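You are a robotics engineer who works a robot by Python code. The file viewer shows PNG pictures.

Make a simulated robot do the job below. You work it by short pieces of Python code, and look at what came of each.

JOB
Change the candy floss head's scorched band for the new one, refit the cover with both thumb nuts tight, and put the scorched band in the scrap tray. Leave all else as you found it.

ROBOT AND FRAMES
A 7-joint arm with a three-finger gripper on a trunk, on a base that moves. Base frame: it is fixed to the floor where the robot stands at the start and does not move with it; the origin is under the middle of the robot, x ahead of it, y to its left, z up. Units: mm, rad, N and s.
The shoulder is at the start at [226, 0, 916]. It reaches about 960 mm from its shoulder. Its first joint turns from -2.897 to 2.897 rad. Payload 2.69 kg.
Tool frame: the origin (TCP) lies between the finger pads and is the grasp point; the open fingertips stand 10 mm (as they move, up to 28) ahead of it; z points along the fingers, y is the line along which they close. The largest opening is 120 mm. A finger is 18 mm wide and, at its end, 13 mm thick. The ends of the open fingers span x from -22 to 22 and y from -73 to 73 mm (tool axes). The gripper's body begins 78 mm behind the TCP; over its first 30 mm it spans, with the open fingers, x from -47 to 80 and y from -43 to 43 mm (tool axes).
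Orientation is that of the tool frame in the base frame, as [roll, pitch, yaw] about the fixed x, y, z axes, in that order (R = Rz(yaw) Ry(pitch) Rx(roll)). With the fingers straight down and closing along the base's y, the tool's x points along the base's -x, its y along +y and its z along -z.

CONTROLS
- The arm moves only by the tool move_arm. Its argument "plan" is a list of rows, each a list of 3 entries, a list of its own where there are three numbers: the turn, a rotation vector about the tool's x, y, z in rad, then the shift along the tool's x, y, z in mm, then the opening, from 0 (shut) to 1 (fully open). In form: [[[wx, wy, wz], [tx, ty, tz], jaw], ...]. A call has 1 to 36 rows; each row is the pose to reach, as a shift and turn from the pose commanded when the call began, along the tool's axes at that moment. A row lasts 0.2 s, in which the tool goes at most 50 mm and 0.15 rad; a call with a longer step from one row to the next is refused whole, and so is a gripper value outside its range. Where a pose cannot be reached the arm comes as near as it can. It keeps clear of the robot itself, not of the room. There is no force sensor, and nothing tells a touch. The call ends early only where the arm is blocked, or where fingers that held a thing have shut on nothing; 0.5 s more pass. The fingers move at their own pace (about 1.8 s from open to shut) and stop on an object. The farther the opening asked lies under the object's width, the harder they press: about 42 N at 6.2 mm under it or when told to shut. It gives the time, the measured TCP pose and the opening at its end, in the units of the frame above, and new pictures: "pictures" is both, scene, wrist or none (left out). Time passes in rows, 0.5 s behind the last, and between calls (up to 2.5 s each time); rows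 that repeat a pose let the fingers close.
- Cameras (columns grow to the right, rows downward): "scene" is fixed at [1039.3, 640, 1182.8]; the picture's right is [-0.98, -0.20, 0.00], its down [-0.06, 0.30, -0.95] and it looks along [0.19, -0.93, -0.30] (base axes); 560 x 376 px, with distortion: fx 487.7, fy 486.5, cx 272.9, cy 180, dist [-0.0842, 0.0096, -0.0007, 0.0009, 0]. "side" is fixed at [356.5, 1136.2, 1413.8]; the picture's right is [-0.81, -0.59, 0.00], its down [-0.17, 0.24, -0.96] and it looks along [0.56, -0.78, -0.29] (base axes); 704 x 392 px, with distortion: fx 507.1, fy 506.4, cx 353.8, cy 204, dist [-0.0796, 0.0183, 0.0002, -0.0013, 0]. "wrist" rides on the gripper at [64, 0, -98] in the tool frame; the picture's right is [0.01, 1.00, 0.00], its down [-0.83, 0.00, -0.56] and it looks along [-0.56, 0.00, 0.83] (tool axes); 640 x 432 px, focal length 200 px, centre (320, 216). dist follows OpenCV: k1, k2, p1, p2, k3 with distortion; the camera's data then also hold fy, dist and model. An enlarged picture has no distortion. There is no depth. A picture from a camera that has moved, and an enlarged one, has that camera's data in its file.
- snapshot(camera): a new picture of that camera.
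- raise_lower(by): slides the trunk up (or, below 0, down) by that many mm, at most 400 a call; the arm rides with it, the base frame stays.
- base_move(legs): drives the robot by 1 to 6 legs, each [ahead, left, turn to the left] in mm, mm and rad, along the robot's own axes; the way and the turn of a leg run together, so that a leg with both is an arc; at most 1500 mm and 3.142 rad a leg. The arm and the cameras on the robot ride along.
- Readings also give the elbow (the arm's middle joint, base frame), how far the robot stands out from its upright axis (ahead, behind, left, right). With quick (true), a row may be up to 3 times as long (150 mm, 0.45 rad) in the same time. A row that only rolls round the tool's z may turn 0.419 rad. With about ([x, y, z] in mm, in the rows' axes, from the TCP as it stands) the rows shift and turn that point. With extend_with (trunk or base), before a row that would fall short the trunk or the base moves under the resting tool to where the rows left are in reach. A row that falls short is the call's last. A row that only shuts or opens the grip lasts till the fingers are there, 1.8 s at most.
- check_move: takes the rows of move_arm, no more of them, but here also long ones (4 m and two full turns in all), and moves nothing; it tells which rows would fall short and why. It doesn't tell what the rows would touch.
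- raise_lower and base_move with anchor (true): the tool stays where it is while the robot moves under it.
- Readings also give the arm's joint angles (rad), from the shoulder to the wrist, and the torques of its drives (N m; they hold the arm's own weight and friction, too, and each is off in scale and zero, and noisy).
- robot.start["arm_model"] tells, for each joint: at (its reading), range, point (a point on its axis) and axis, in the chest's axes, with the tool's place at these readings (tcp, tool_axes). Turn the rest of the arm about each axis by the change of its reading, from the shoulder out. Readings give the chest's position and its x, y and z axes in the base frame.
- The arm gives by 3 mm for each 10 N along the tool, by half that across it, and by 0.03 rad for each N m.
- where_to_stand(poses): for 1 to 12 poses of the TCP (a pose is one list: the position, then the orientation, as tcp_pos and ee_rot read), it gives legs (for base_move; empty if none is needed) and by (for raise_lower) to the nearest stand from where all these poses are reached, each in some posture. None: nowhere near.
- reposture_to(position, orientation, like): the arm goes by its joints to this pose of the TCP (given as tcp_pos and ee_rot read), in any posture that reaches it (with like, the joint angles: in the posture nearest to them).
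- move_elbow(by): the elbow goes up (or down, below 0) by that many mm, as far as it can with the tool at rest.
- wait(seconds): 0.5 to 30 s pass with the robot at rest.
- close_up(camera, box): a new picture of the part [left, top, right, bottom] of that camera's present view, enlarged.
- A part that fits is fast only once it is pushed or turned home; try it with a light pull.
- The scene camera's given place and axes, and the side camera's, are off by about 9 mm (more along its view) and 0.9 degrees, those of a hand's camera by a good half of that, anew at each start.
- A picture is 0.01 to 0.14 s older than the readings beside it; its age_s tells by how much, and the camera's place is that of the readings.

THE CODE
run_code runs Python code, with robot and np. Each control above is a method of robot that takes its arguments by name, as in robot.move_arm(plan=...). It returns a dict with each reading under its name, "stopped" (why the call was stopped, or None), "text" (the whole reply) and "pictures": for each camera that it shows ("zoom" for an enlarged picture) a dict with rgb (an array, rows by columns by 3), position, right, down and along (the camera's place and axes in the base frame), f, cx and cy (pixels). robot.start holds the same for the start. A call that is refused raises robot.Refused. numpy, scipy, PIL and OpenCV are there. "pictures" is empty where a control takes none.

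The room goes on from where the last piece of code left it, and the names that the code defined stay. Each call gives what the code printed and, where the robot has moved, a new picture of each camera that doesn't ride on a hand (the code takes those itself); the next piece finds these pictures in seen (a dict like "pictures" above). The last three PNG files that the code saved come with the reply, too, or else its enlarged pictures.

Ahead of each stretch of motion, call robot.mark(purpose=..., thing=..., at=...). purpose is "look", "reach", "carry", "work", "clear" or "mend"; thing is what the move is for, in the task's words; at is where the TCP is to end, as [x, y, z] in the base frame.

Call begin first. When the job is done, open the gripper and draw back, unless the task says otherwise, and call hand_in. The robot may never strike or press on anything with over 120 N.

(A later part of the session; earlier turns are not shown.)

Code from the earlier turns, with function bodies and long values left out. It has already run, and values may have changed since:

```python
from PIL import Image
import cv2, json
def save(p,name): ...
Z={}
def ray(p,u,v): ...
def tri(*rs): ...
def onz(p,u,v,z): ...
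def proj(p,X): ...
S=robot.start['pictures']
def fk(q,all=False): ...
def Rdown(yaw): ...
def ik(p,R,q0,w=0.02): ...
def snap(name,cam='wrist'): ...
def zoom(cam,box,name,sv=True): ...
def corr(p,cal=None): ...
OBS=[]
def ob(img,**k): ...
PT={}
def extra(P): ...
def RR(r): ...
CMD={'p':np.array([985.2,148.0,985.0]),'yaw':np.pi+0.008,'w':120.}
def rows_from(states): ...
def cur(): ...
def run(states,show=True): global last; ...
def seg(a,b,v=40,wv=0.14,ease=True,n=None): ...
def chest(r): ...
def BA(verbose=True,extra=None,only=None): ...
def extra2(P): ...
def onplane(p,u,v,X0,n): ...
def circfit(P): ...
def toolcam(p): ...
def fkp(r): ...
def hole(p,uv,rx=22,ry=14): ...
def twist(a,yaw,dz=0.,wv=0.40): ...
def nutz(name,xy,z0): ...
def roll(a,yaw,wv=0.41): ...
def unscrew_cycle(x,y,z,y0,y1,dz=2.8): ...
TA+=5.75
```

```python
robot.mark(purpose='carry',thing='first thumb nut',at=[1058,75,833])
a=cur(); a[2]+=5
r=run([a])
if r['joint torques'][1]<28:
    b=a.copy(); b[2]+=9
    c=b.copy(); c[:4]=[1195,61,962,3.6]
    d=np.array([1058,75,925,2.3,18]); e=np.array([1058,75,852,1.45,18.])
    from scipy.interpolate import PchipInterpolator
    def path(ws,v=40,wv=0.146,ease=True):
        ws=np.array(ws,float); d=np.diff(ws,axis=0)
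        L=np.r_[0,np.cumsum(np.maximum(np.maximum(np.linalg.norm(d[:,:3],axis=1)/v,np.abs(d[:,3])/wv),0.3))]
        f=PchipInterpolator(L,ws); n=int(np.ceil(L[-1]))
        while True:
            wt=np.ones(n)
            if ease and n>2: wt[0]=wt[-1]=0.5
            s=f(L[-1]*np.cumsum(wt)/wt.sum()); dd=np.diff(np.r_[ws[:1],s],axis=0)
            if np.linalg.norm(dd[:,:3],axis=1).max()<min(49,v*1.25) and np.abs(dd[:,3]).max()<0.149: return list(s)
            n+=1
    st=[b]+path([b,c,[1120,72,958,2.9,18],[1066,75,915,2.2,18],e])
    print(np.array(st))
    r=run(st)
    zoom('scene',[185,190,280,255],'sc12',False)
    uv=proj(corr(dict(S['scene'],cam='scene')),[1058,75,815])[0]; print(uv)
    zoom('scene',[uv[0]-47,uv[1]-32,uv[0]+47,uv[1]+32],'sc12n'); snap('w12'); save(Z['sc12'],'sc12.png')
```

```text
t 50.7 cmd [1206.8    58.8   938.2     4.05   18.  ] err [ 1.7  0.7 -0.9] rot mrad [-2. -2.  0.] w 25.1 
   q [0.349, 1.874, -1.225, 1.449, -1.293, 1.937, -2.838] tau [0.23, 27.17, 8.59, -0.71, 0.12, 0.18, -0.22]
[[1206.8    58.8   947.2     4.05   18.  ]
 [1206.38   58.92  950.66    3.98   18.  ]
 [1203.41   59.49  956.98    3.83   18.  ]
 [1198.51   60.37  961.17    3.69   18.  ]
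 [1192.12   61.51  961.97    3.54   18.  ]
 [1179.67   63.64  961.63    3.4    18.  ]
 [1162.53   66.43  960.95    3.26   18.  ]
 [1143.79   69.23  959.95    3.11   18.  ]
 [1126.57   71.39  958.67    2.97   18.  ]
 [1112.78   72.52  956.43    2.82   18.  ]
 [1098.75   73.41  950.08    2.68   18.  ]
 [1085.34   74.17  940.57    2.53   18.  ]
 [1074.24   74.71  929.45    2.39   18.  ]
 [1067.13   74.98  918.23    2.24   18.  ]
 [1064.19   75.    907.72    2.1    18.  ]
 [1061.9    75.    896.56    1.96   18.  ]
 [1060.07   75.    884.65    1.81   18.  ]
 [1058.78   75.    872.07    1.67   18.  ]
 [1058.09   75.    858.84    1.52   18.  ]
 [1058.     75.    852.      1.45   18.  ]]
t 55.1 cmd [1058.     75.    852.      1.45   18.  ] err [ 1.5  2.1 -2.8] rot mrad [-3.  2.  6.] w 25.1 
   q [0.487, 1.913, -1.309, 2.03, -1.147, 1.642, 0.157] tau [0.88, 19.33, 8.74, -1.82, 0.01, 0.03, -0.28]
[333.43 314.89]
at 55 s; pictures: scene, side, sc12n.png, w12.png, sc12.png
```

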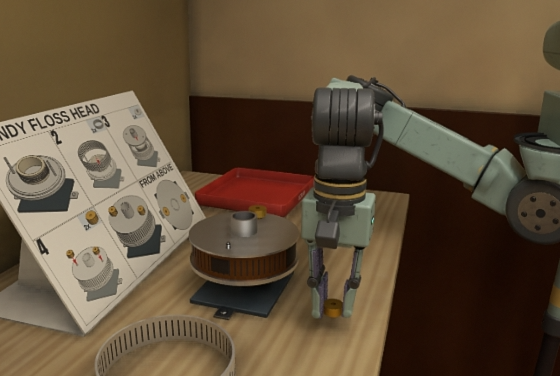

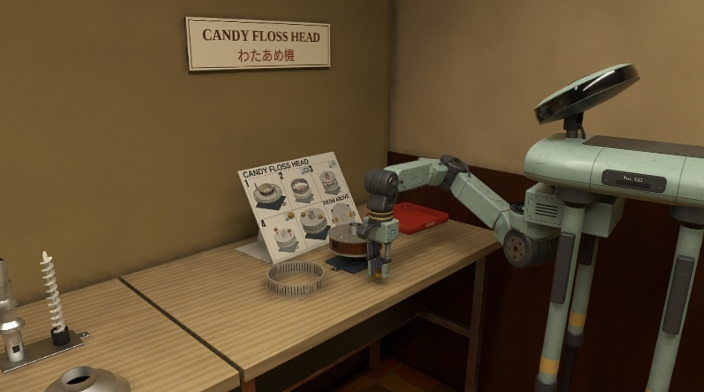

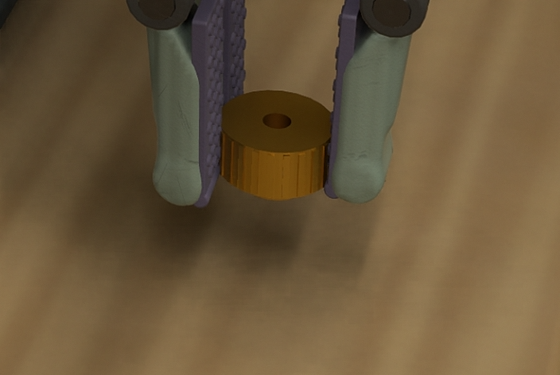

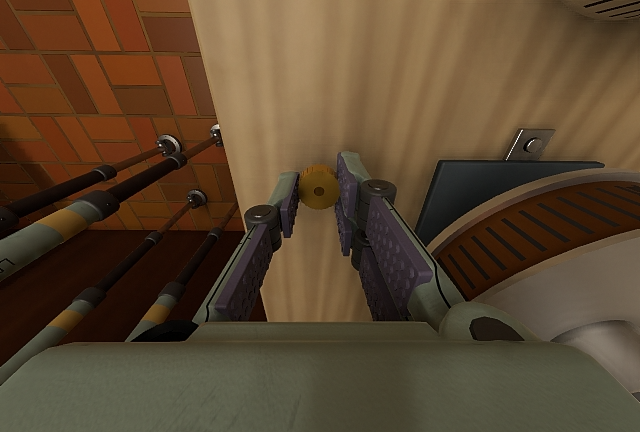

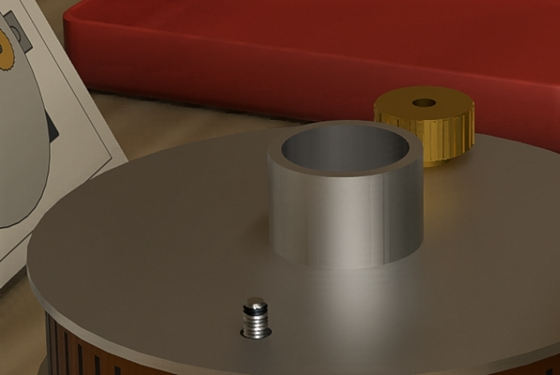

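```python
zoom('wrist',[420,110,620,200],'w12_p')
zoom('wrist',[260,130,380,240],'w12_a',False)
zoom('scene',[183,270,277,333],'sc12_p')
zoom('side',[310,215,420,285],'s12')
```

```text
at 55 s; pictures: w12_p.png, sc12_p.png, s12.png
```

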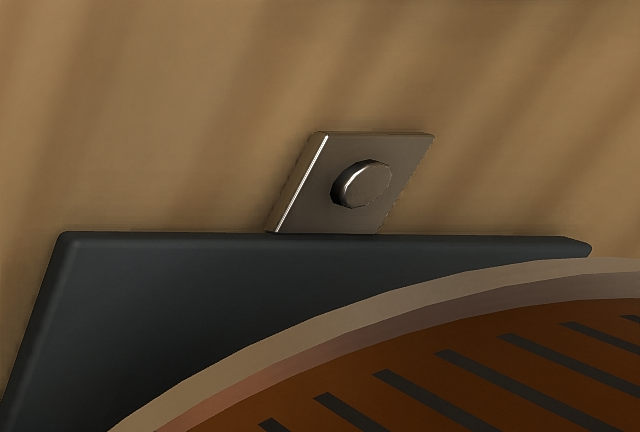

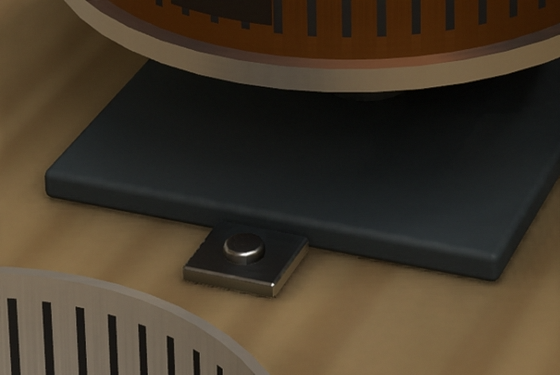

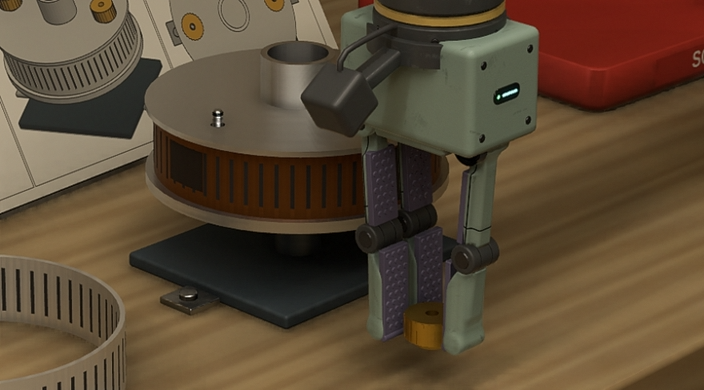

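```python
ob('w12_p',screw=(367.5,184.5),pcb=(59,231),tabb=(313,131),tabt=(326,135))
ob('sc12_p',screw=(242,244),pcb=(497,281),tabb=(274,297),tabt=(274,285))
ob('s12',screw=(187,292),pcb=(287,328),T6=(484,66),T5=(528,51),T8=(483,138),T7=(527,120))
ob('w2_a',tabt=(210,109))
h1=hole(Z['w12_a'],(316,241),26,26)[0]; h2=hole(Z['sc12n'],(277,120))[0]; print(h1,h2)
ob('w12_a',Tn12=h1); ob('sc12n',Tn12=(277,120.5)); ob('s12',Tn12=(431,312))
hb=hole(Z['sc12'],(424,102),18,10)[0]; print(hb); ob('sc12',nutB=(424,102))
BA(extra=extra2,only=['nutA','nutB','tube','tcorner','pcb','tabb','tabt','screw','Tn12','pc'])
p=corr(Z['sc12']); yA=PT['nutA'][1]
print('stud top',onplane(p,255,300,[0,yA,0],[0,1,0]),'cover hole',onplane(p,256,332,[0,yA,0],[0,1,0]))
```

```text
[298.27 240.36] [277.14 120.53]
[423.77 102.32]
scene [ 2.77  1.46 -9.71] [ 0.3   0.85 -0.18] sd [2.17 2.85 1.66] [0.14 0.19 0.12]
side [-1.09  0.16 -1.85] [ 0.06 -0.8  -0.57] sd [2.84 3.12 2.57] [0.1  0.12 0.12]
wrist [2.4  3.29 5.66] [ 0.14 -0.23  0.25] sd [0.53 1.8  2.65] [0.15 0.16 0.18]
Tn12 [ 1.68 -0.6  14.67] [0.93 0.74 3.22]
nutA [1206.52   58.87  909.85] [0.4  0.45 3.18]
nutB [1191.27  -60.2   909.91] [0.67 0.93 3.22]
pc [1148.38   75.85  804.67] [0.55 0.61 3.29]
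pcb [1148.52   75.27  799.6 ] [0.47 0.64 3.28]
screw [1209.4    80.33  804.89] [0.58 0.62 3.27]
tabb [1198.9    91.03  798.72] [0.54 0.61 3.26]
tabt [1198.92   90.87  802.01] [0.48 0.55 3.25]
tcorner [ 912.14 -515.72  797.87] [2.26 5.49 4.24]
tube [1198.83   -0.57  918.51] [0.46 0.56 3.21]
 stop [486.6 304.2 985.5] [0.05 0.01 0.1 ] [0.05 0.28 0.04]
 stop [985.1 148.9 984.4] [-0.21 -0.05 -0.3 ] [-0.77  0.24 -0.36]
 stop [1059.5   77.1  849.2] [-1.18 -0.71  0.18] [ 0.41  0.87 -0.2 ]
 stop [1150.1   80.5  981. ] [ 0.03  0.19 -0.23] [-0.03  0.75 -0.49]
 stop [1205.8   60.2  959.5] [-0.8   0.24  0.58] [0.6  0.82 0.2 ]
 stop [1209.7   58.6  926.7] [ 0.48 -0.09 -0.06] [-0.11 -0.43 -0.22]
rms 0.5072928247186637 []
stud top [1206.47   58.87  902.27] cover hole [1206.4    58.87  893.89]
at 55 s; pictures: none, as the robot has not moved
```

```python
OBS[:]=[o for o in OBS if not(o[0]=='w12_a' and o[1]=='Tn12')]; ob('w12_a',Tn12=(316,241))
BA(extra=extra2,only=['nutA','nutB','tube','tcorner','pcb','tabb','Tn12'])
r=run(seg(cur(),[1058,75,831.2,1.45,18],v=8))
uv=[333.4,314.9]
zoom('scene',[uv[0]-47,uv[1]-32,uv[0]+47,uv[1]+32],'sc13n'); zoom('side',[310,215,420,285],'s13')
```

```text
scene [ 3.07  1.59 -9.42] [ 0.32  0.74 -0.11] sd [2.15 2.85 1.67] [0.14 0.19 0.13]
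side [ 0.32  1.17 -1.78] [ 0.11 -0.89 -0.55] sd [2.84 3.12 2.59] [0.1  0.12 0.12]
wrist [0.8  3.72 4.63] [0.14 0.03 0.19] sd [0.52 1.8  2.64] [0.15 0.16 0.17]
Tn12 [ 0.87  0.1  15.38] [0.94 0.66 3.2 ]
nutA [1207.48   59.07  910.05] [0.41 0.46 3.17]
nutB [1192.54  -60.23  910.04] [0.67 0.93 3.2 ]
pcb [1149.68   75.09  799.47] [0.47 0.64 3.27]
tabb [1200.04   91.4   799.1 ] [0.54 0.62 3.25]
tcorner [ 914.24 -516.71  797.41] [2.24 5.49 4.24]
tube [1199.99   -0.65  918.6 ] [0.46 0.56 3.2 ]
 stop [486.6 304.2 985.5] [ 0.08  0.09 -0.08] [-0.08  0.3   0.03]
 stop [985.1 148.9 984.4] [ 0.29  0.   -0.36] [-0.13  0.57  0.12]
 stop [1059.5   77.1  849.2] [-0.26 -0.78  0.27] [0.13 0.51 0.01]
 stop [1150.1   80.5  981. ] [ 0.98  0.08 -0.09] [-0.18 -0.8  -0.04]
 stop [1205.8   60.2  959.5] [-0.78  0.38  0.45] [0.69 0.83 0.21]
 stop [1209.7   58.6  926.7] [ 0.42 -0.13 -0.07] [-0.16 -0.38 -0.19]
rms 0.49286758188282653 []
t 56.2 cmd [1058.     75.    831.2     1.45   18.  ] err [ 1.1  2.1 -0.5] rot mrad [ 0.  2. -1.] w 25.1 
   q [0.487, 1.894, -1.344, 2.056, -1.178, 1.613, 0.175] tau [0.93, 18.62, 7.65, -1.42, -0.14, -0.01, -0.29]
at 56 s; pictures: scene, side, sc13n.png, s13.png
```

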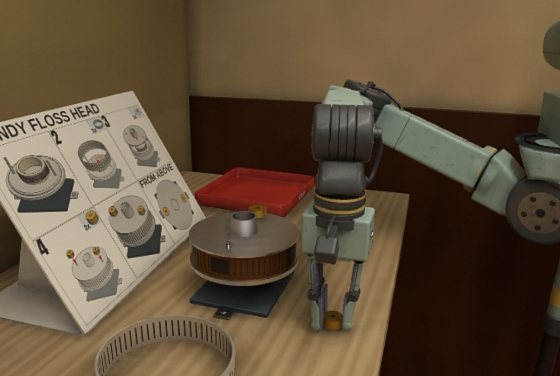

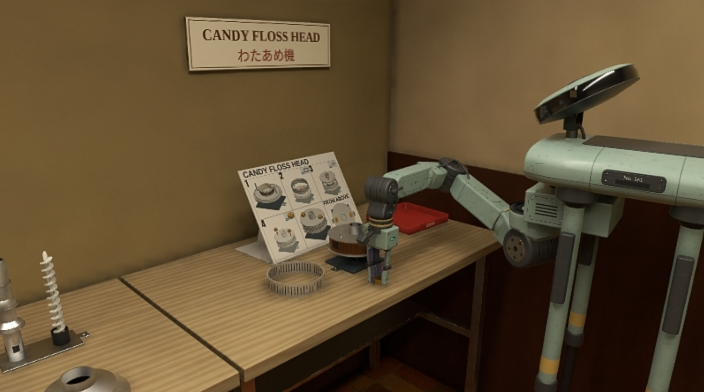

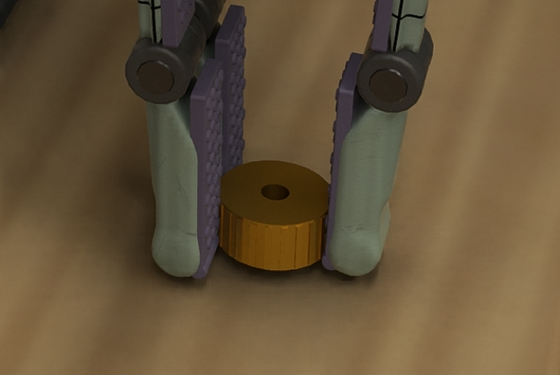

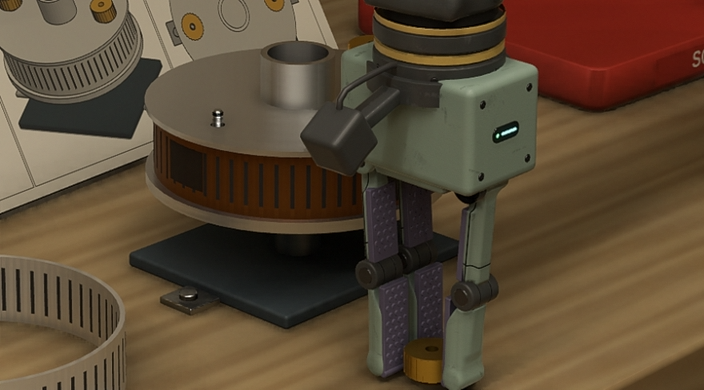

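```python
PARK={'A':cur().copy()}
robot.mark(purpose='clear',thing='first thumb nut',at=[1058,75,860])
a=cur(); a[4]=42
b=a.copy(); b[2]+=10
c=a.copy(); c[2]+=32; c[3]-=0.1
r=run([a,b,c])
zoom('scene',[uv[0]-47,uv[1]-32,uv[0]+47,uv[1]+32],'sc14n'); zoom('wrist',[260,130,380,240],'w14_a',False)
robot.mark(purpose='reach',thing='second thumb nut',at=[1192,-61,927])
st=path([cur(),[1064,62,945,0.75,42],[1110,10,975,-0.1,42],[1175,-48,975,-1.2,42],[1191.8,-60.8,956,-1.8,42]])
r=run(st)
zoom('scene',[210,175,305,240],'sc15'); zoom('wrist',[260,110,380,220],'w15_a')
print(proj(corr(Z['w15_a']),PT['nutB']))
```

```text
t 57.7 cmd [1058.     75.    863.2     1.35   42.  ] err [ 1.2 -0.2 -0.2] rot mrad [1. 1. 0.] w 42.5 
   q [0.497, 1.944, -1.292, 2.016, -1.115, 1.644, 0.246] tau [0.19, 19.01, 7.84, -2.35, -0.01, 0.09, -0.25]
t 62.8 cmd [1191.8  -60.8  956.    -1.8   42. ] err [-1.7 -0.3 -1.2] rot mrad [2. 0. 3.] w 42.5 
   q [0.738, 2.068, -1.297, 1.621, -1.045, 1.784, 2.813] tau [-0.01, 22.66, 7.64, -2.67, -0.05, 0.11, -0.26]
[[312.95 262.23]]
at 63 s; pictures: scene, side, sc14n.png, sc15.png, w15_a.png
```

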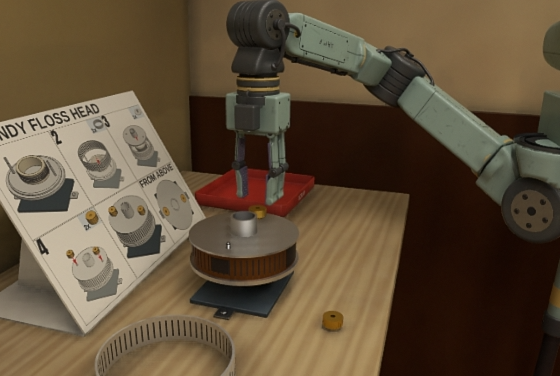

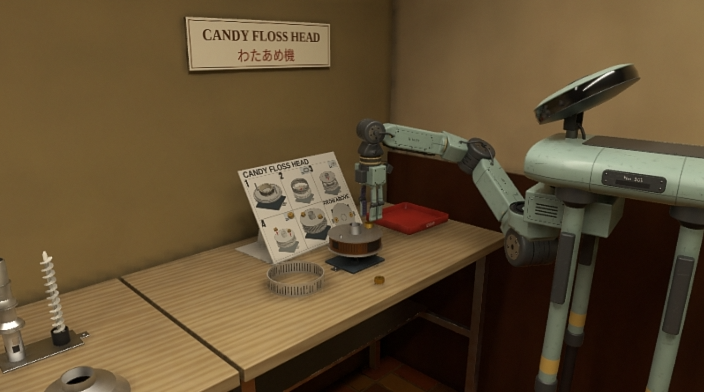

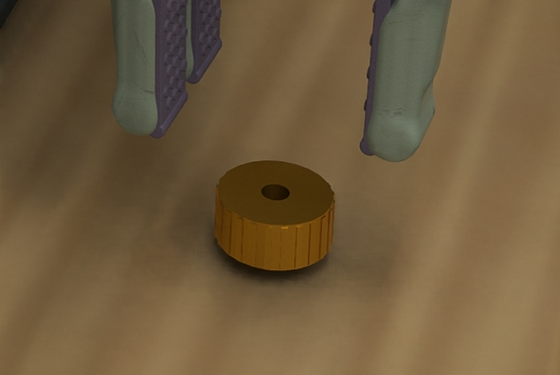

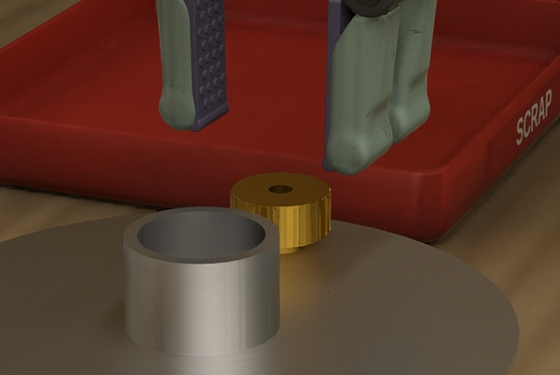

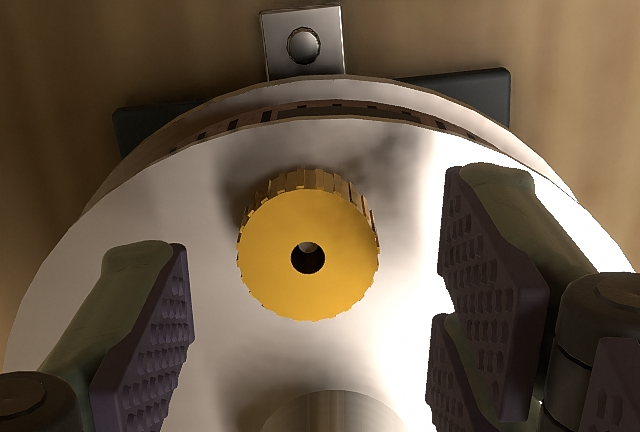

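```python
ob('w15_a',nutB=(308,257.5),pr=(511,68)); ob('sc15',nutB=(280.5,188.5))
BA(extra=extra2,only=['nutA','nutB','tube'])
t=toolcam(Z['w4_a'])
pads=np.array([onz(t,*uv,27.5) for uv in [(178,168),(187,262),(456,90),(433,322)]]); print('pad centre',pads.mean(0))
n=onz(toolcam(Z['w15_a']),308,257.5,45); print('nut in tool',n,'world offs',Rdown(CMD['yaw'])@n)
zoom('wrist',[200,0,440,110],'w15_tray')
```

```text
scene [ 3.58  1.73 -9.61] [ 0.36  0.68 -0.16] sd [2.03 2.85 1.65] [0.13 0.18 0.12]
side [ 0.25  1.4  -2.08] [ 0.13 -0.89 -0.59] sd [2.7  3.12 2.56] [0.1  0.11 0.12]
wrist [0.9  3.89 4.41] [0.11 0.01 0.17] sd [0.5  1.79 2.63] [0.14 0.15 0.17]
nutA [1207.62   59.    910.3 ] [0.37 0.44 3.16]
nutB [1192.94  -60.78  910.25] [0.5  0.65 3.19]
tube [1200.16   -0.79  918.89] [0.41 0.51 3.19]
 stop [486.6 304.2 985.5] [ 0.02  0.08 -0.09] [-0.08  0.26  0.06]
 stop [985.1 148.9 984.4] [ 0.26  0.03 -0.39] [-0.28  0.9  -0.04]
 stop [1059.5   77.1  849.2] [-0.22 -0.77  0.28] [ 0.06  0.58 -0.01]
 stop [1150.1   80.5  981. ] [ 1.14  0.11 -0.13] [-0.22 -0.86  0.02]
 stop [1190.1  -61.1  954.8] [-0.25  0.35  0.03] [0.55 0.11 0.08]
 stop [1205.8   60.2  959.5] [-0.6   0.19  0.49] [0.51 0.68 0.3 ]
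 stop [1209.7   58.6  926.7] [ 0.58 -0.24 -0.13] [-0.29 -0.51 -0.25]
rms 0.4833064883361172 []
pad centre [-0.4 -0.2 27.5]
nut in tool [-0.59 -1.28 45.  ] world offs [  1.38   0.28 -45.  ]
at 63 s; pictures: w15_tray.png
```

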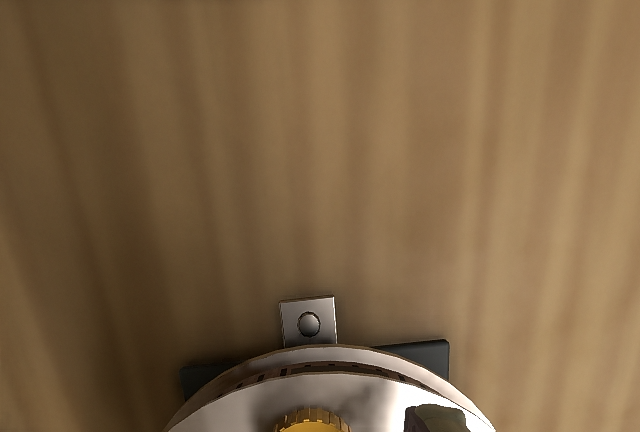

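```python
r=run(seg(cur(),[1191.9,-60.8,927,-1.83,38],v=12))
p=zoom('wrist',[260,130,380,240],'w16_a'); h,ar=hole(p,(314,243),38,38); n=onz(toolcam(p),*h,16); off=Rdown(CMD['yaw'])@n; print(h,ar,n,off)
if np.linalg.norm(off[:2])<2.5:
    robot.mark(purpose='work',thing='second thumb nut (unscrew)',at=[1192,-61,930])
    a=cur(); a[:2]+=0.6*off[:2]; XB=a[:2].copy(); a[4]=33
    b=a.copy(); b[4]=18
    r=run([a,b]+twist(b,3.93,dz=1.5)); TB=5.76
    zoom('scene',[210,175,305,240],'sc17'); zoom('wrist',[260,130,380,240],'w17_a')
```

```text
t 63.9 cmd [1191.9   -60.8   927.     -1.83   38.  ] err [ 0.6 -0.9 -0.9] rot mrad [ 1. -2.  5.] w 39.4 
   q [0.752, 2.042, -1.335, 1.676, -1.072, 1.731, 2.857] tau [0.58, 21.76, 8.31, -2.22, 0.0, 0.08, -0.23]
[314.62 251.99] 1195.6666666666667 [-1.4   0.11 16.  ] [  0.25   1.38 -16.  ]
t 68.7 cmd [1192.05  -59.97  928.5     3.93   18.  ] err [ 1.45  1.87 -1.3 ] rot mrad [ 2. -5. -1.] w 24.9 
   q [0.693, 1.878, -1.199, 1.674, -1.211, 1.885, -2.824] tau [0.53, 23.26, 8.61, -0.56, 0.76, 0.63, -0.33]
at 69 s; pictures: scene, side, w16_a.png, sc17.png, w17_a.png
```

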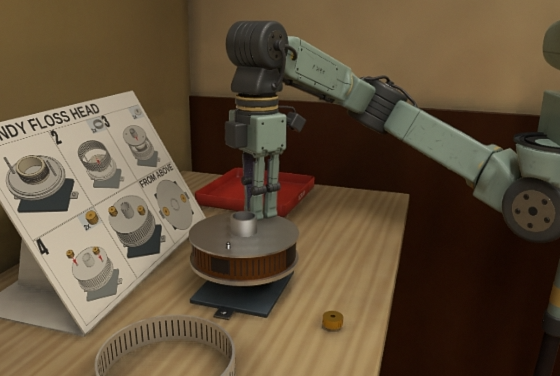

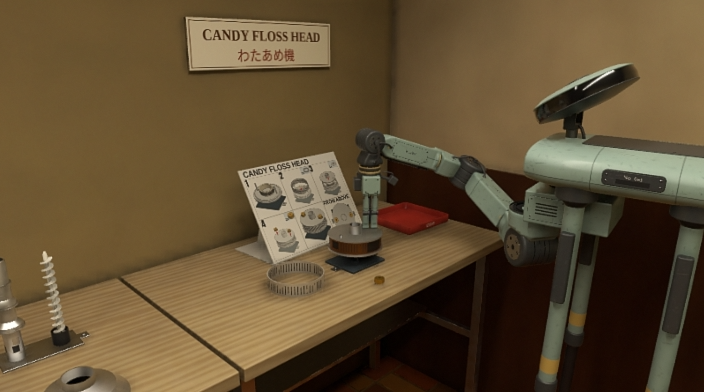

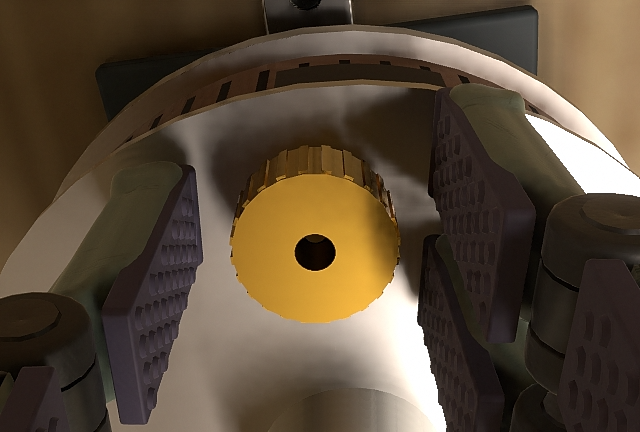

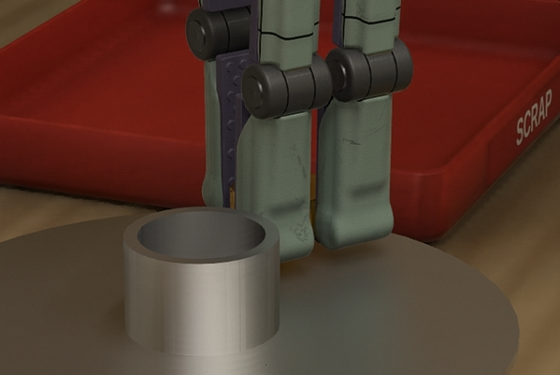

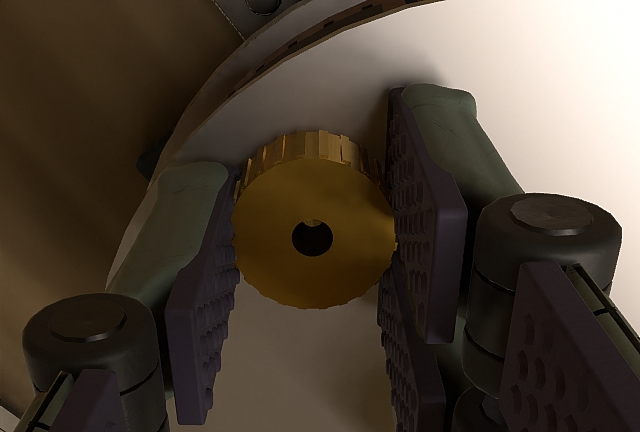

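```python
def shift(p0,p1,box,m=30):
    x0,y0,x1,y1=box
    g=lambda p: cv2.cvtColor(p['rgb'],cv2.COLOR_RGB2GRAY).astype(np.float32)
    T=g(p0)[y0:y1,x0:x1]; X0,Y0=max(0,x0-m),max(0,y0-m); I=g(p1)[Y0:y1+m,X0:x1+m]
    c=cv2.matchTemplate(I,T,cv2.TM_CCOEFF_NORMED); _,mx,_,(u,v)=cv2.minMaxLoc(c)
    sub=lambda a,b,d:0.5*(a-d)/(a-2*b+d)
    du=sub(*c[v,u-1:u+2]) if 0<u<c.shape[1]-1 else 0; dv=sub(*c[v-1:v+2,u]) if 0<v<c.shape[0]-1 else 0
    return np.array([X0+u+du-x0,Y0+v+dv-y0]),round(mx,3)
prev=Z['sc17']
for i in range(1,5):
    r=unscrew_cycle(1192.0,-60.5,927+0.85*i,-1.83,3.93); TB+=5.76
    p=zoom('scene',[210,175,305,240],'sc18'); s,q=shift(prev,p,(245,55,410,125)); prev=p
    print('stroke',i+1,'rise px',-s[1],q)
    if -s[1]>6.5 or r['joint torques'][1]<24.5 or r['stopped']: break
zoom('wrist',[260,130,380,240],'w18_a'); zoom('side',[320,195,410,255],'s18')
```

```text
t 77.4 cmd [1192.    -60.5   930.65    3.93   18.  ] err [ 1.7   0.9  -2.65] rot mrad [-3. -1.  1.] w 25.0 
   q [0.682, 1.864, -1.183, 1.669, -1.225, 1.911, -2.822] tau [-0.48, 25.5, 10.67, -1.11, 0.97, 0.06, -0.28]
stroke 2 rise px 2.6567955 0.969
t 85.5 cmd [1192.    -60.5   931.5     3.93   18.  ] err [ 1.1  0.2 -2.7] rot mrad [-3. -0.  4.] w 25.0 
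   q [0.695, 1.888, -1.203, 1.67, -1.204, 1.887, -2.833] tau [-0.91, 25.7, 10.96, -1.85, 0.52, -0.42, -0.23]
stroke 3 rise px 3.2390099 0.977
t 93.6 cmd [1192.    -60.5   932.35    3.93   18.  ] err [ 1.5   1.6  -2.85] rot mrad [-2. -0.  2.] w 25.0 
   q [0.679, 1.857, -1.173, 1.669, -1.229, 1.922, -2.815] tau [-1.38, 25.8, 10.9, -1.41, 0.12, -0.63, -0.3]
stroke 4 rise px 2.8413277 0.987
t 102.0 cmd [1192.    -60.5   933.2     3.93   18.  ] err [ 0.6  1.4 -1.2] rot mrad [ 1. -0.  4.] w 25.0 
   q [0.674, 1.847, -1.159, 1.665, -1.237, 1.934, -2.813] tau [-1.06, 23.52, 9.04, -0.24, 0.55, -0.54, -0.24]
stroke 5 rise px 8.106659 0.99
at 102 s; pictures: scene, side, sc18.png, w18_a.png, s18.png
```

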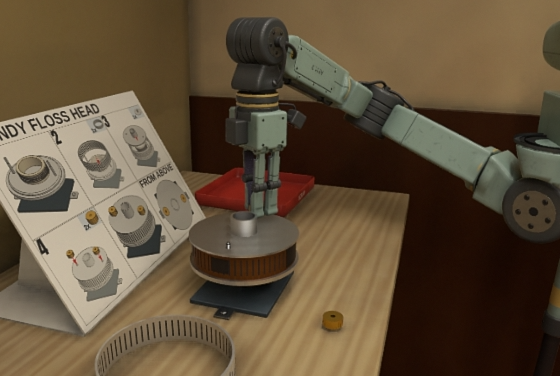

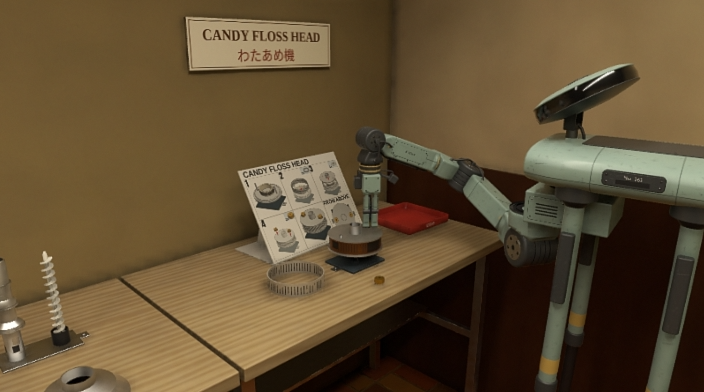

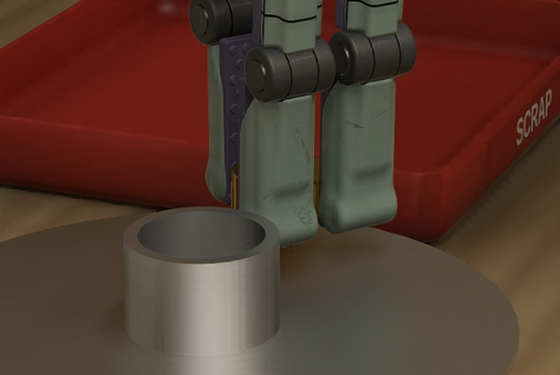

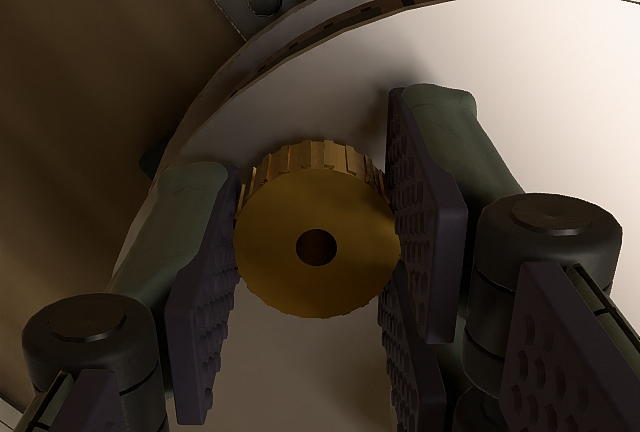

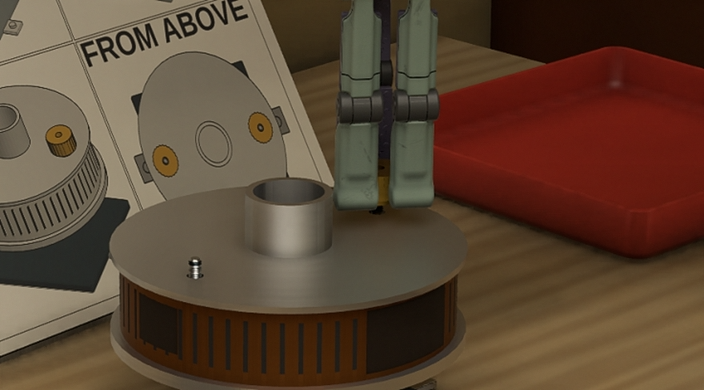

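```python
robot.mark(purpose='carry',thing='second thumb nut',at=[1045,-35,831])
a=cur(); a[2]+=5; b=a.copy(); b[2]+=9
st=[a,b]+path([b,[1180,-59,962,3.5,18],[1105,-44,958,2.85,18],[1052,-36,915,2.15,18],[1045,-35,850,1.47,18]])
st+=[np.array([1045,-35,z,1.45,18.]) for z in (842,836,832.5,830.6)]
r=run(st)
SC=corr(dict(S['scene'],cam='scene')); SD=corr(dict(S['side'],cam='side'))
def zat(cam,X,name,sv=True,k=1):
    u,v=proj(SC if cam=='scene' else SD,X)[0]; w,h=((47,31.5) if cam=='scene' else (59,33))
    return zoom(cam,[u-k*w,v-k*h,u+k*w,v+k*h],name,sv)
zat('scene',[1045,-35,812],'sc19n'); zoom('scene',[185,190,280,255],'sc19'); zoom('side',[310,195,400,255],'s19')
```

```text
t 106.9 cmd [1045.    -35.    830.6     1.45   18.  ] err [0.6 2.1 0.6] rot mrad [2. 4. 5.] w 25.0 
   q [0.852, 1.888, -1.253, 2.253, -1.122, 1.602, 0.014] tau [0.47, 16.66, 7.1, -1.8, -0.16, -0.05, -0.23]
at 107 s; pictures: scene, side, sc19n.png, sc19.png, s19.png
```

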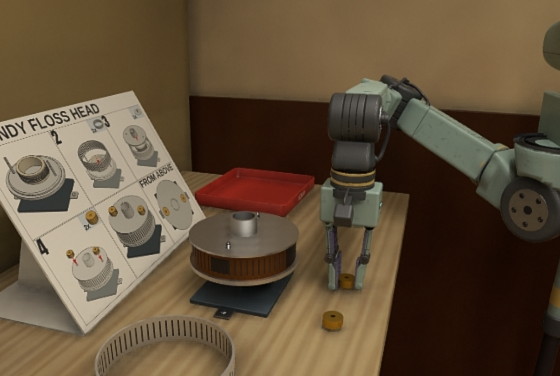

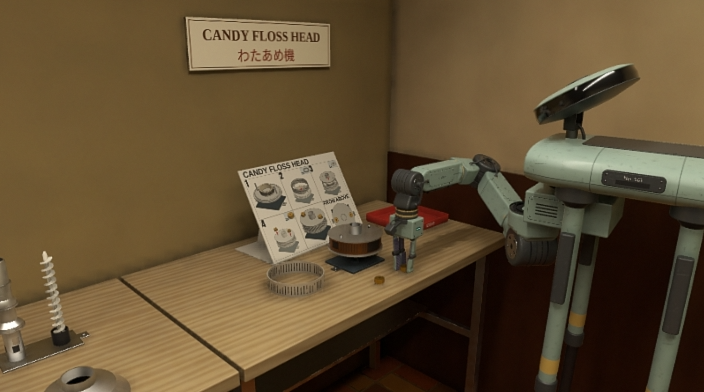

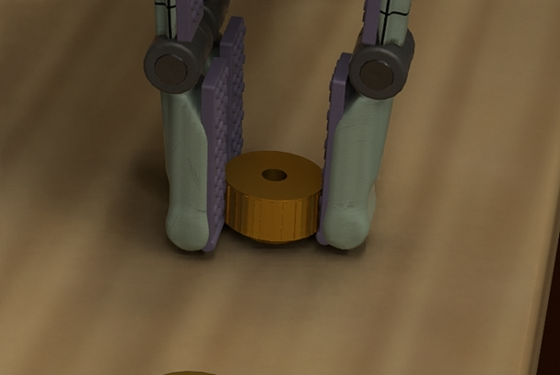

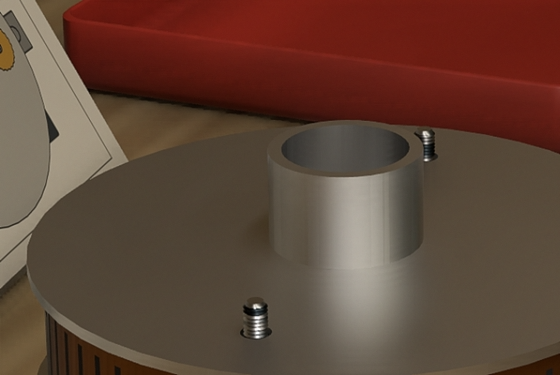

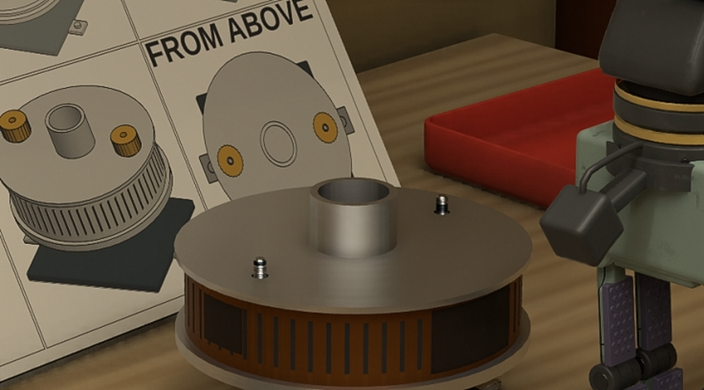

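```python
PARK['B']=cur().copy()
for (a,b) in zip([(236,72),(375,109),(250,149),(111,106)],[(132,100),(313,120),(241,186),(35,158)]): print('tray',*tri(ray(corr(Z['s_tray']),*a),ray(corr(Z['sc_tray']),*b)),onz(corr(Z['s_tray']),*a,824))
print('tray foot',onz(corr(Z['s_tray']),250,177,798.5),'card right foot',onz(corr(Z['card']),343,190,798.5))
robot.mark(purpose='clear',thing='second thumb nut',at=[1045,-35,865])
a=cur(); a[4]=42; b=a.copy(); b[2]+=10; c=a.copy(); c[2]+=34
st=[a,b,c]
r=run(st); zat('scene',[1045,-35,812],'sc20n',False); zoom('wrist',[260,130,380,240],'w20_a',False)
robot.mark(purpose='reach',thing='cover',at=[1199.4,-0.9,926])
r=run(path([cur(),[1055,-33,935,1.445,56],[1115,-19,968,1.445,58],[1185,-4,968,1.445,58],[1199,-1.1,953,1.445,58]],v=32)+[np.array([1199,-1.1,z,1.445,58]) for z in (940,930,926)])
snap('w21'); zoom('scene',[185,190,280,255],'sc21'); zoom('wrist',[230,60,410,260],'w21_a')
```

```text
tray [1358.84 -550.08  829.16] [1.3, 1.3] [1365.3  -560.96  824.  ]
tray [1147.98 -512.97  830.81] [0.3, 0.3] [1156.89 -531.5   824.  ]
tray [1190.86 -302.65  829.48] [1.1, 1.1] [1200.35 -319.26  824.  ]
tray [1399.33 -336.86  829.22] [0.1, 0.1] [1408.91 -350.41  824.  ]
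tray foot [1189.83 -303.5   798.5 ] card right foot [1356.12 -278.98  798.5 ]
t 108.4 cmd [1045.    -35.    864.6     1.45   42.  ] err [-0.4  2.1  0.3] rot mrad [4. 4. 5.] w 42.5 
   q [0.852, 1.923, -1.18, 2.21, -1.052, 1.651, 0.003] tau [0.95, 17.67, 7.64, -2.75, 0.02, 0.17, -0.28]
t 110.8 cmd [1199.     -1.1   926.      1.45   58.  ] err [0.8 0.9 0.3] rot mrad [-1.  3.  4.] w 57.0 
   q [0.565, 1.976, -1.316, 1.59, -1.147, 1.798, -0.314] tau [0.78, 23.66, 8.66, -1.54, -0.1, 0.01, -0.26]
at 111 s; pictures: scene, side, w21.png, sc21.png, w21_a.png
```

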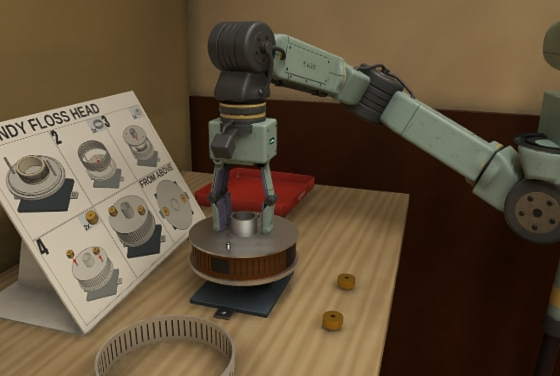

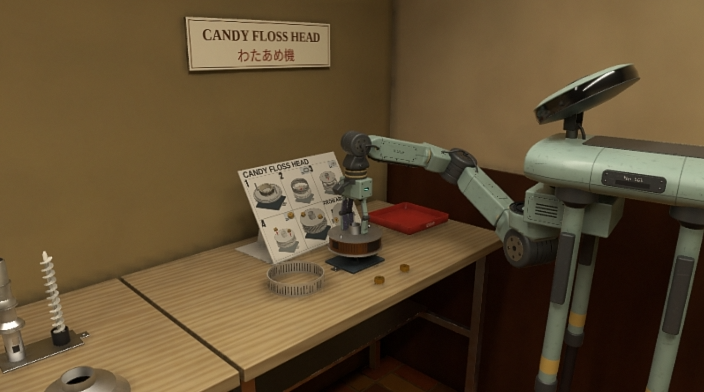

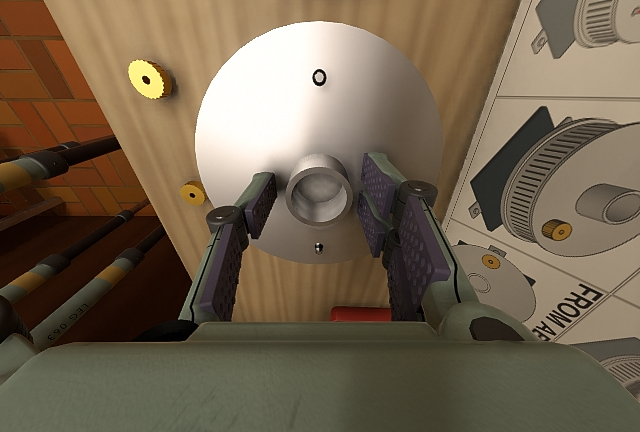

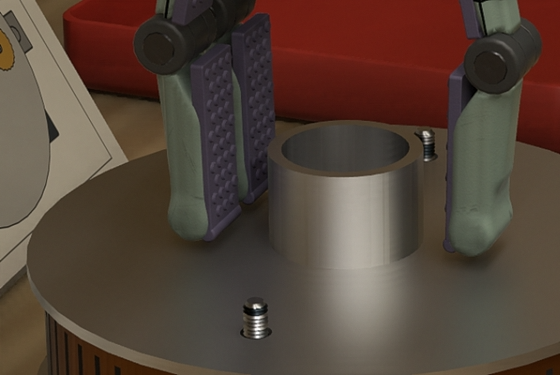

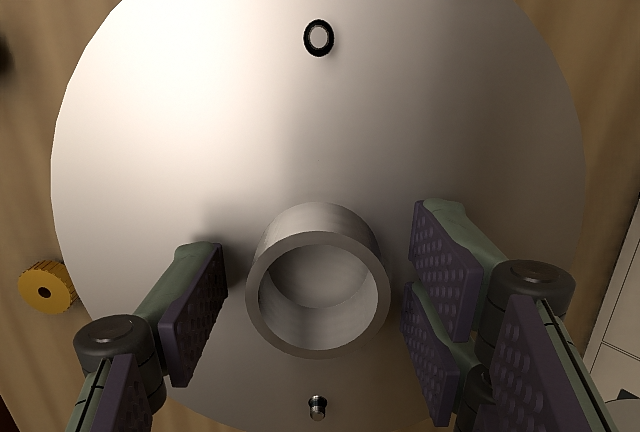

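```python
t=toolcam(Z['w21_a']); print(circfit([onz(t,*uv,7.5) for uv in [(245,297),(391,297),(318,231),(318,359)]]))
zoom('wrist',[266,40,374,113],'w21_h1',False); zoom('wrist',[266,205,374,278],'w21_h2',False)
robot.mark(purpose='carry',thing='cover',at=[1085,-200,834])
a=cur(); a[4]=28
r=run([a])
zoom('wrist',[266,40,374,113],'w22_h1'); zoom('wrist',[266,205,374,278],'w22_h2',False); zoom('scene',[185,190,280,255],'sc22',False)
COV0=cur().copy()
r=run([a+[0,0,dz,0,0] for dz in (3,9,18,30,38)])
zoom('scene',[180,180,310,290],'sc23'); zoom('side',[300,195,420,275],'s23')
zoom('wrist',[266,40,374,113],'w23_h1',False); zoom('wrist',[266,205,374,278],'w23_h2',False)
```

```text
(array([-0.46,  0.42]), np.float64(20.32810674418814), np.float64(0.06713299616299477))
t 111.8 cmd [1199.     -1.1   926.      1.45   28.  ] err [0.9 0.8 0.4] rot mrad [1. 2. 4.] w 38.1 
   q [0.565, 1.976, -1.314, 1.59, -1.147, 1.798, -0.314] tau [0.61, 24.02, 8.55, -1.44, -0.04, 0.02, -0.21]
t 113.2 cmd [1199.     -1.1   964.      1.45   28.  ] err [ 0.9  1.2 -0.3] rot mrad [1. 2. 4.] w 38.1 
   q [0.541, 2.023, -1.285, 1.508, -1.114, 1.857, -0.34] tau [0.12, 25.23, 8.58, -2.12, -0.03, 0.13, -0.24]
at 113 s; pictures: scene, side, w22_h1.png, sc23.png, s23.png
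```

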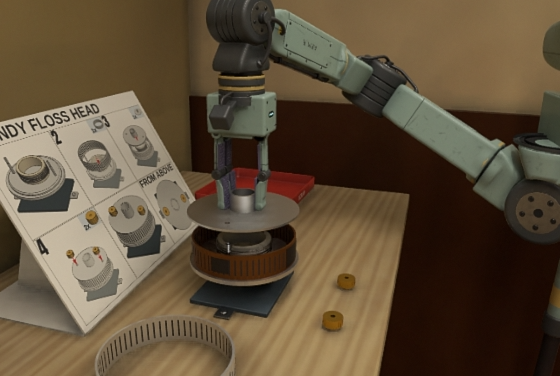

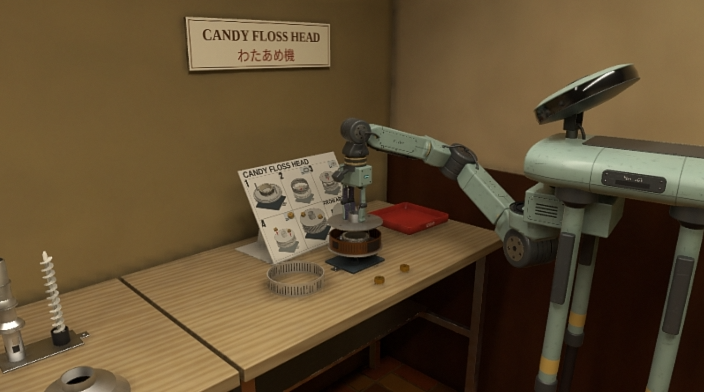

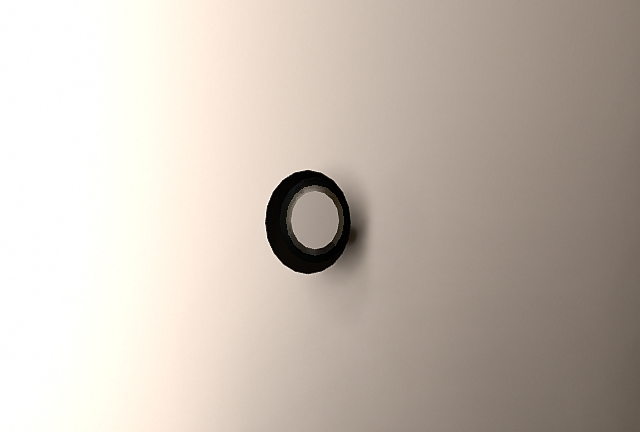

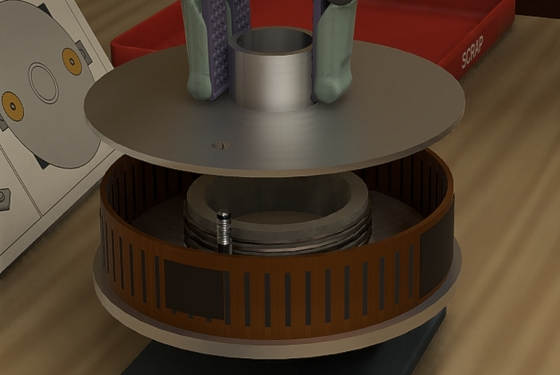

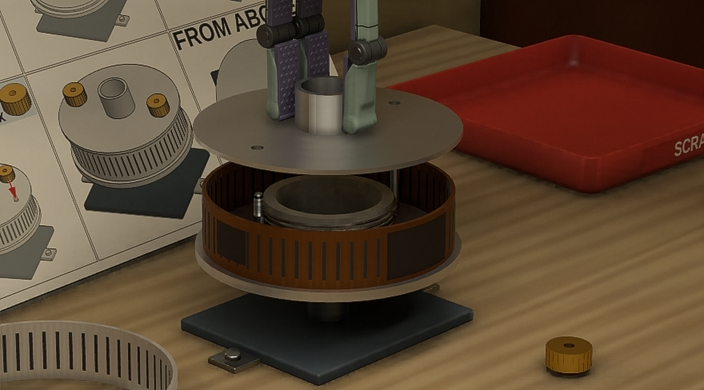

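```python
Y=1.445
st=path([cur(),[1170,-60,966,Y,28],[1105,-168,950,Y,28],[1086,-198,900,Y,28],[1085,-200,852,Y,28]],v=36)+[np.array([1085,-200,z,Y,28.]) for z in (843,837.5,834.5,832.8)]
r=run(st); PARK['C']=cur().copy()
zat('scene',[1085,-200,812],'sc24c',k=1.3); zoom('scene',[183,205,305,290],'sc24'); zoom('side',[300,195,420,275],'s24')
zoom('wrist',[266,40,374,113],'w24_h1',False); zoom('wrist',[266,205,374,278],'w24_h2',False)
```

```text
t 116.0 cmd [1085.   -200.    832.8     1.45   28.  ] err [1.2 1.6 0.5] rot mrad [1. 1. 4.] w 38.1 
   q [1.258, 1.768, -1.223, 2.192, -1.201, 1.73, -0.443] tau [0.67, 17.91, 7.02, -0.94, 0.19, -0.02, -0.3]
at 116 s; pictures: scene, side, sc24c.png, sc24.png, s24.png
```

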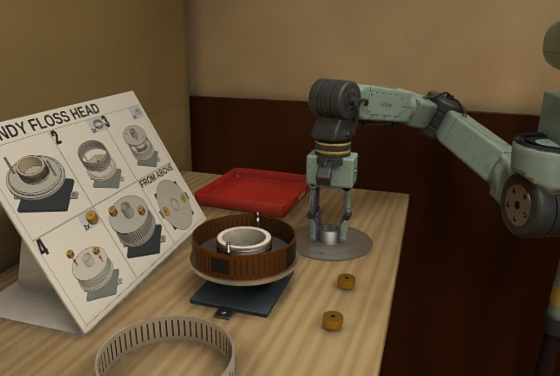

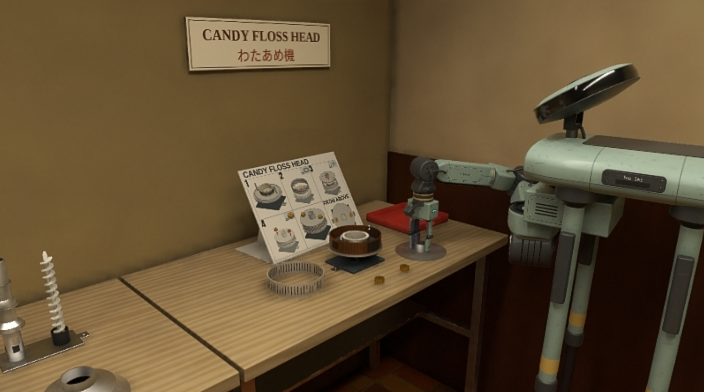

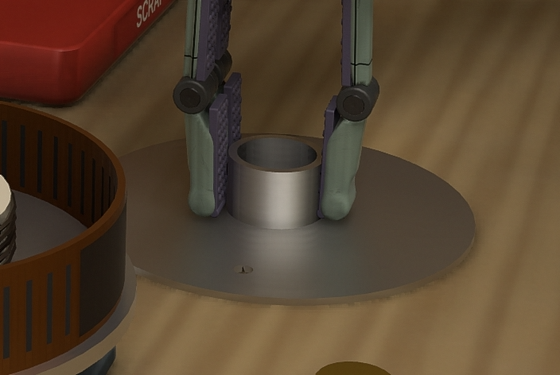

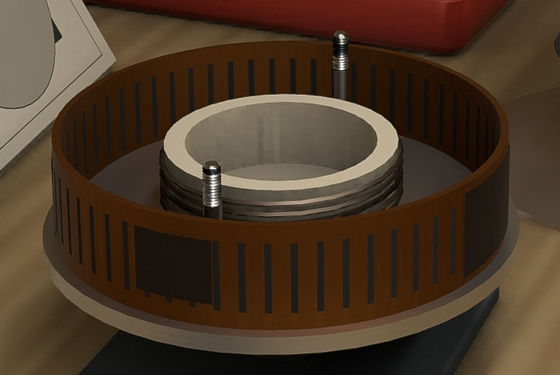

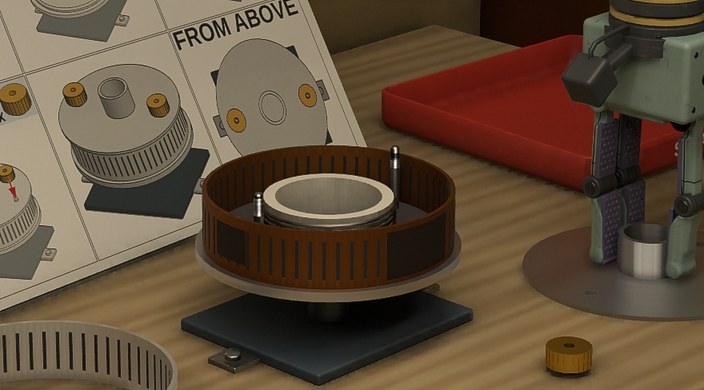

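```python
def circ(c,r,n=180,R=np.eye(3)):
    t=np.linspace(0,2*np.pi,n,endpoint=False); return np.array(c)+np.c_[r*np.cos(t),r*np.sin(t),0*t]@R.T
def overlay(p,items,name,s=2):
    im=cv2.resize(p['rgb'],None,fx=s,fy=s,interpolation=cv2.INTER_CUBIC)
    for X,col in items:
        for u,v in proj(p,X):
            if abs(u)<5000 and abs(v)<5000: cv2.circle(im,(int(round((u+.5)*s)),int(round((v+.5)*s))),1,col,-1)
    Image.fromarray(im).save(name+'.png')
p=corr(Z['sc24'])
for z in (890,891,892): print(z,circfit([onz(p,*uv,z) for uv in [(52,135),(511,128),(280,41),(280,224),(130,206),(465,186)]]))
print('studs',tri(ray(p,211.5,164),ray(corr(Z['s24']),258.5,194)),tri(ray(p,341,33),ray(corr(Z['s24']),395,147)))
for z in (834,836,838):
    print(z,circfit([onz(corr(Z['w1_band']),*uv,z) for uv in [(108,272),(545,248),(345,117),(310,403)]]),circfit([onz(corr(Z['w3_band']),*uv,z) for uv in [(275,89),(501,262),(295,410),(95,325)]]),circfit([onz(corr(Z['s_band']),*uv,z) for uv in [(140,172),(483,155),(315,95),(300,236)]]))
C0=np.array([1200.2,-0.8])
G=(0,255,0);Bl=(0,200,255);Rd=(255,0,0)
overlay(p,[(circ([*C0,891],80),G),(circ([*C0,891],77),G),(circ([*C0,854],80),Bl),(circ([*C0,854],85),Rd),(circ([*C0,884],41),Rd)],'o1')
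```

```text
890 (array([1200.27,   -3.4 ]), np.float64(77.84052575376744), np.float64(0.561628536500161))
891 (array([1199.7 ,   -1.18]), np.float64(77.57583462976369), np.float64(0.559718758948165))
892 (array([1199.13,    1.04]), np.float64(77.31114350574559), np.float64(0.5578089813964653))
studs (array([1207.81,   58.39,  901.5 ]), [0.5, 0.5]) (array([1192.52,  -60.53,  901.51]), [0.6, 0.6])
834 (array([1238.76,  222.21]), np.float64(78.23724699648342), np.float64(0.03015700918145387)) (array([1237.68,  221.69]), np.float64(78.20158956486293), np.float64(0.06968817907846554)) (array([1236.88,  220.38]), np.float64(77.28879541488672), np.float64(0.5981226062703763))
836 (array([1236.25,  221.62]), np.float64(77.6093436675427), np.float64(0.02991498013282091)) (array([1237.42,  219.73]), np.float64(77.50619325372962), np.float64(0.06906848703733129)) (array([1233.83,  223.55]), np.float64(77.02185571789386), np.float64(0.5960568130797022))
838 (array([1233.74,  221.04]), np.float64(76.98144033857365), np.float64(0.02967295108421731)) (array([1237.15,  217.78]), np.float64(76.81079694257524), np.float64(0.06844879499608479)) (array([1230.79,  226.72]), np.float64(76.75491602091068), np.float64(0.593991019889055))
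at 116 s; pictures: o1.png
```

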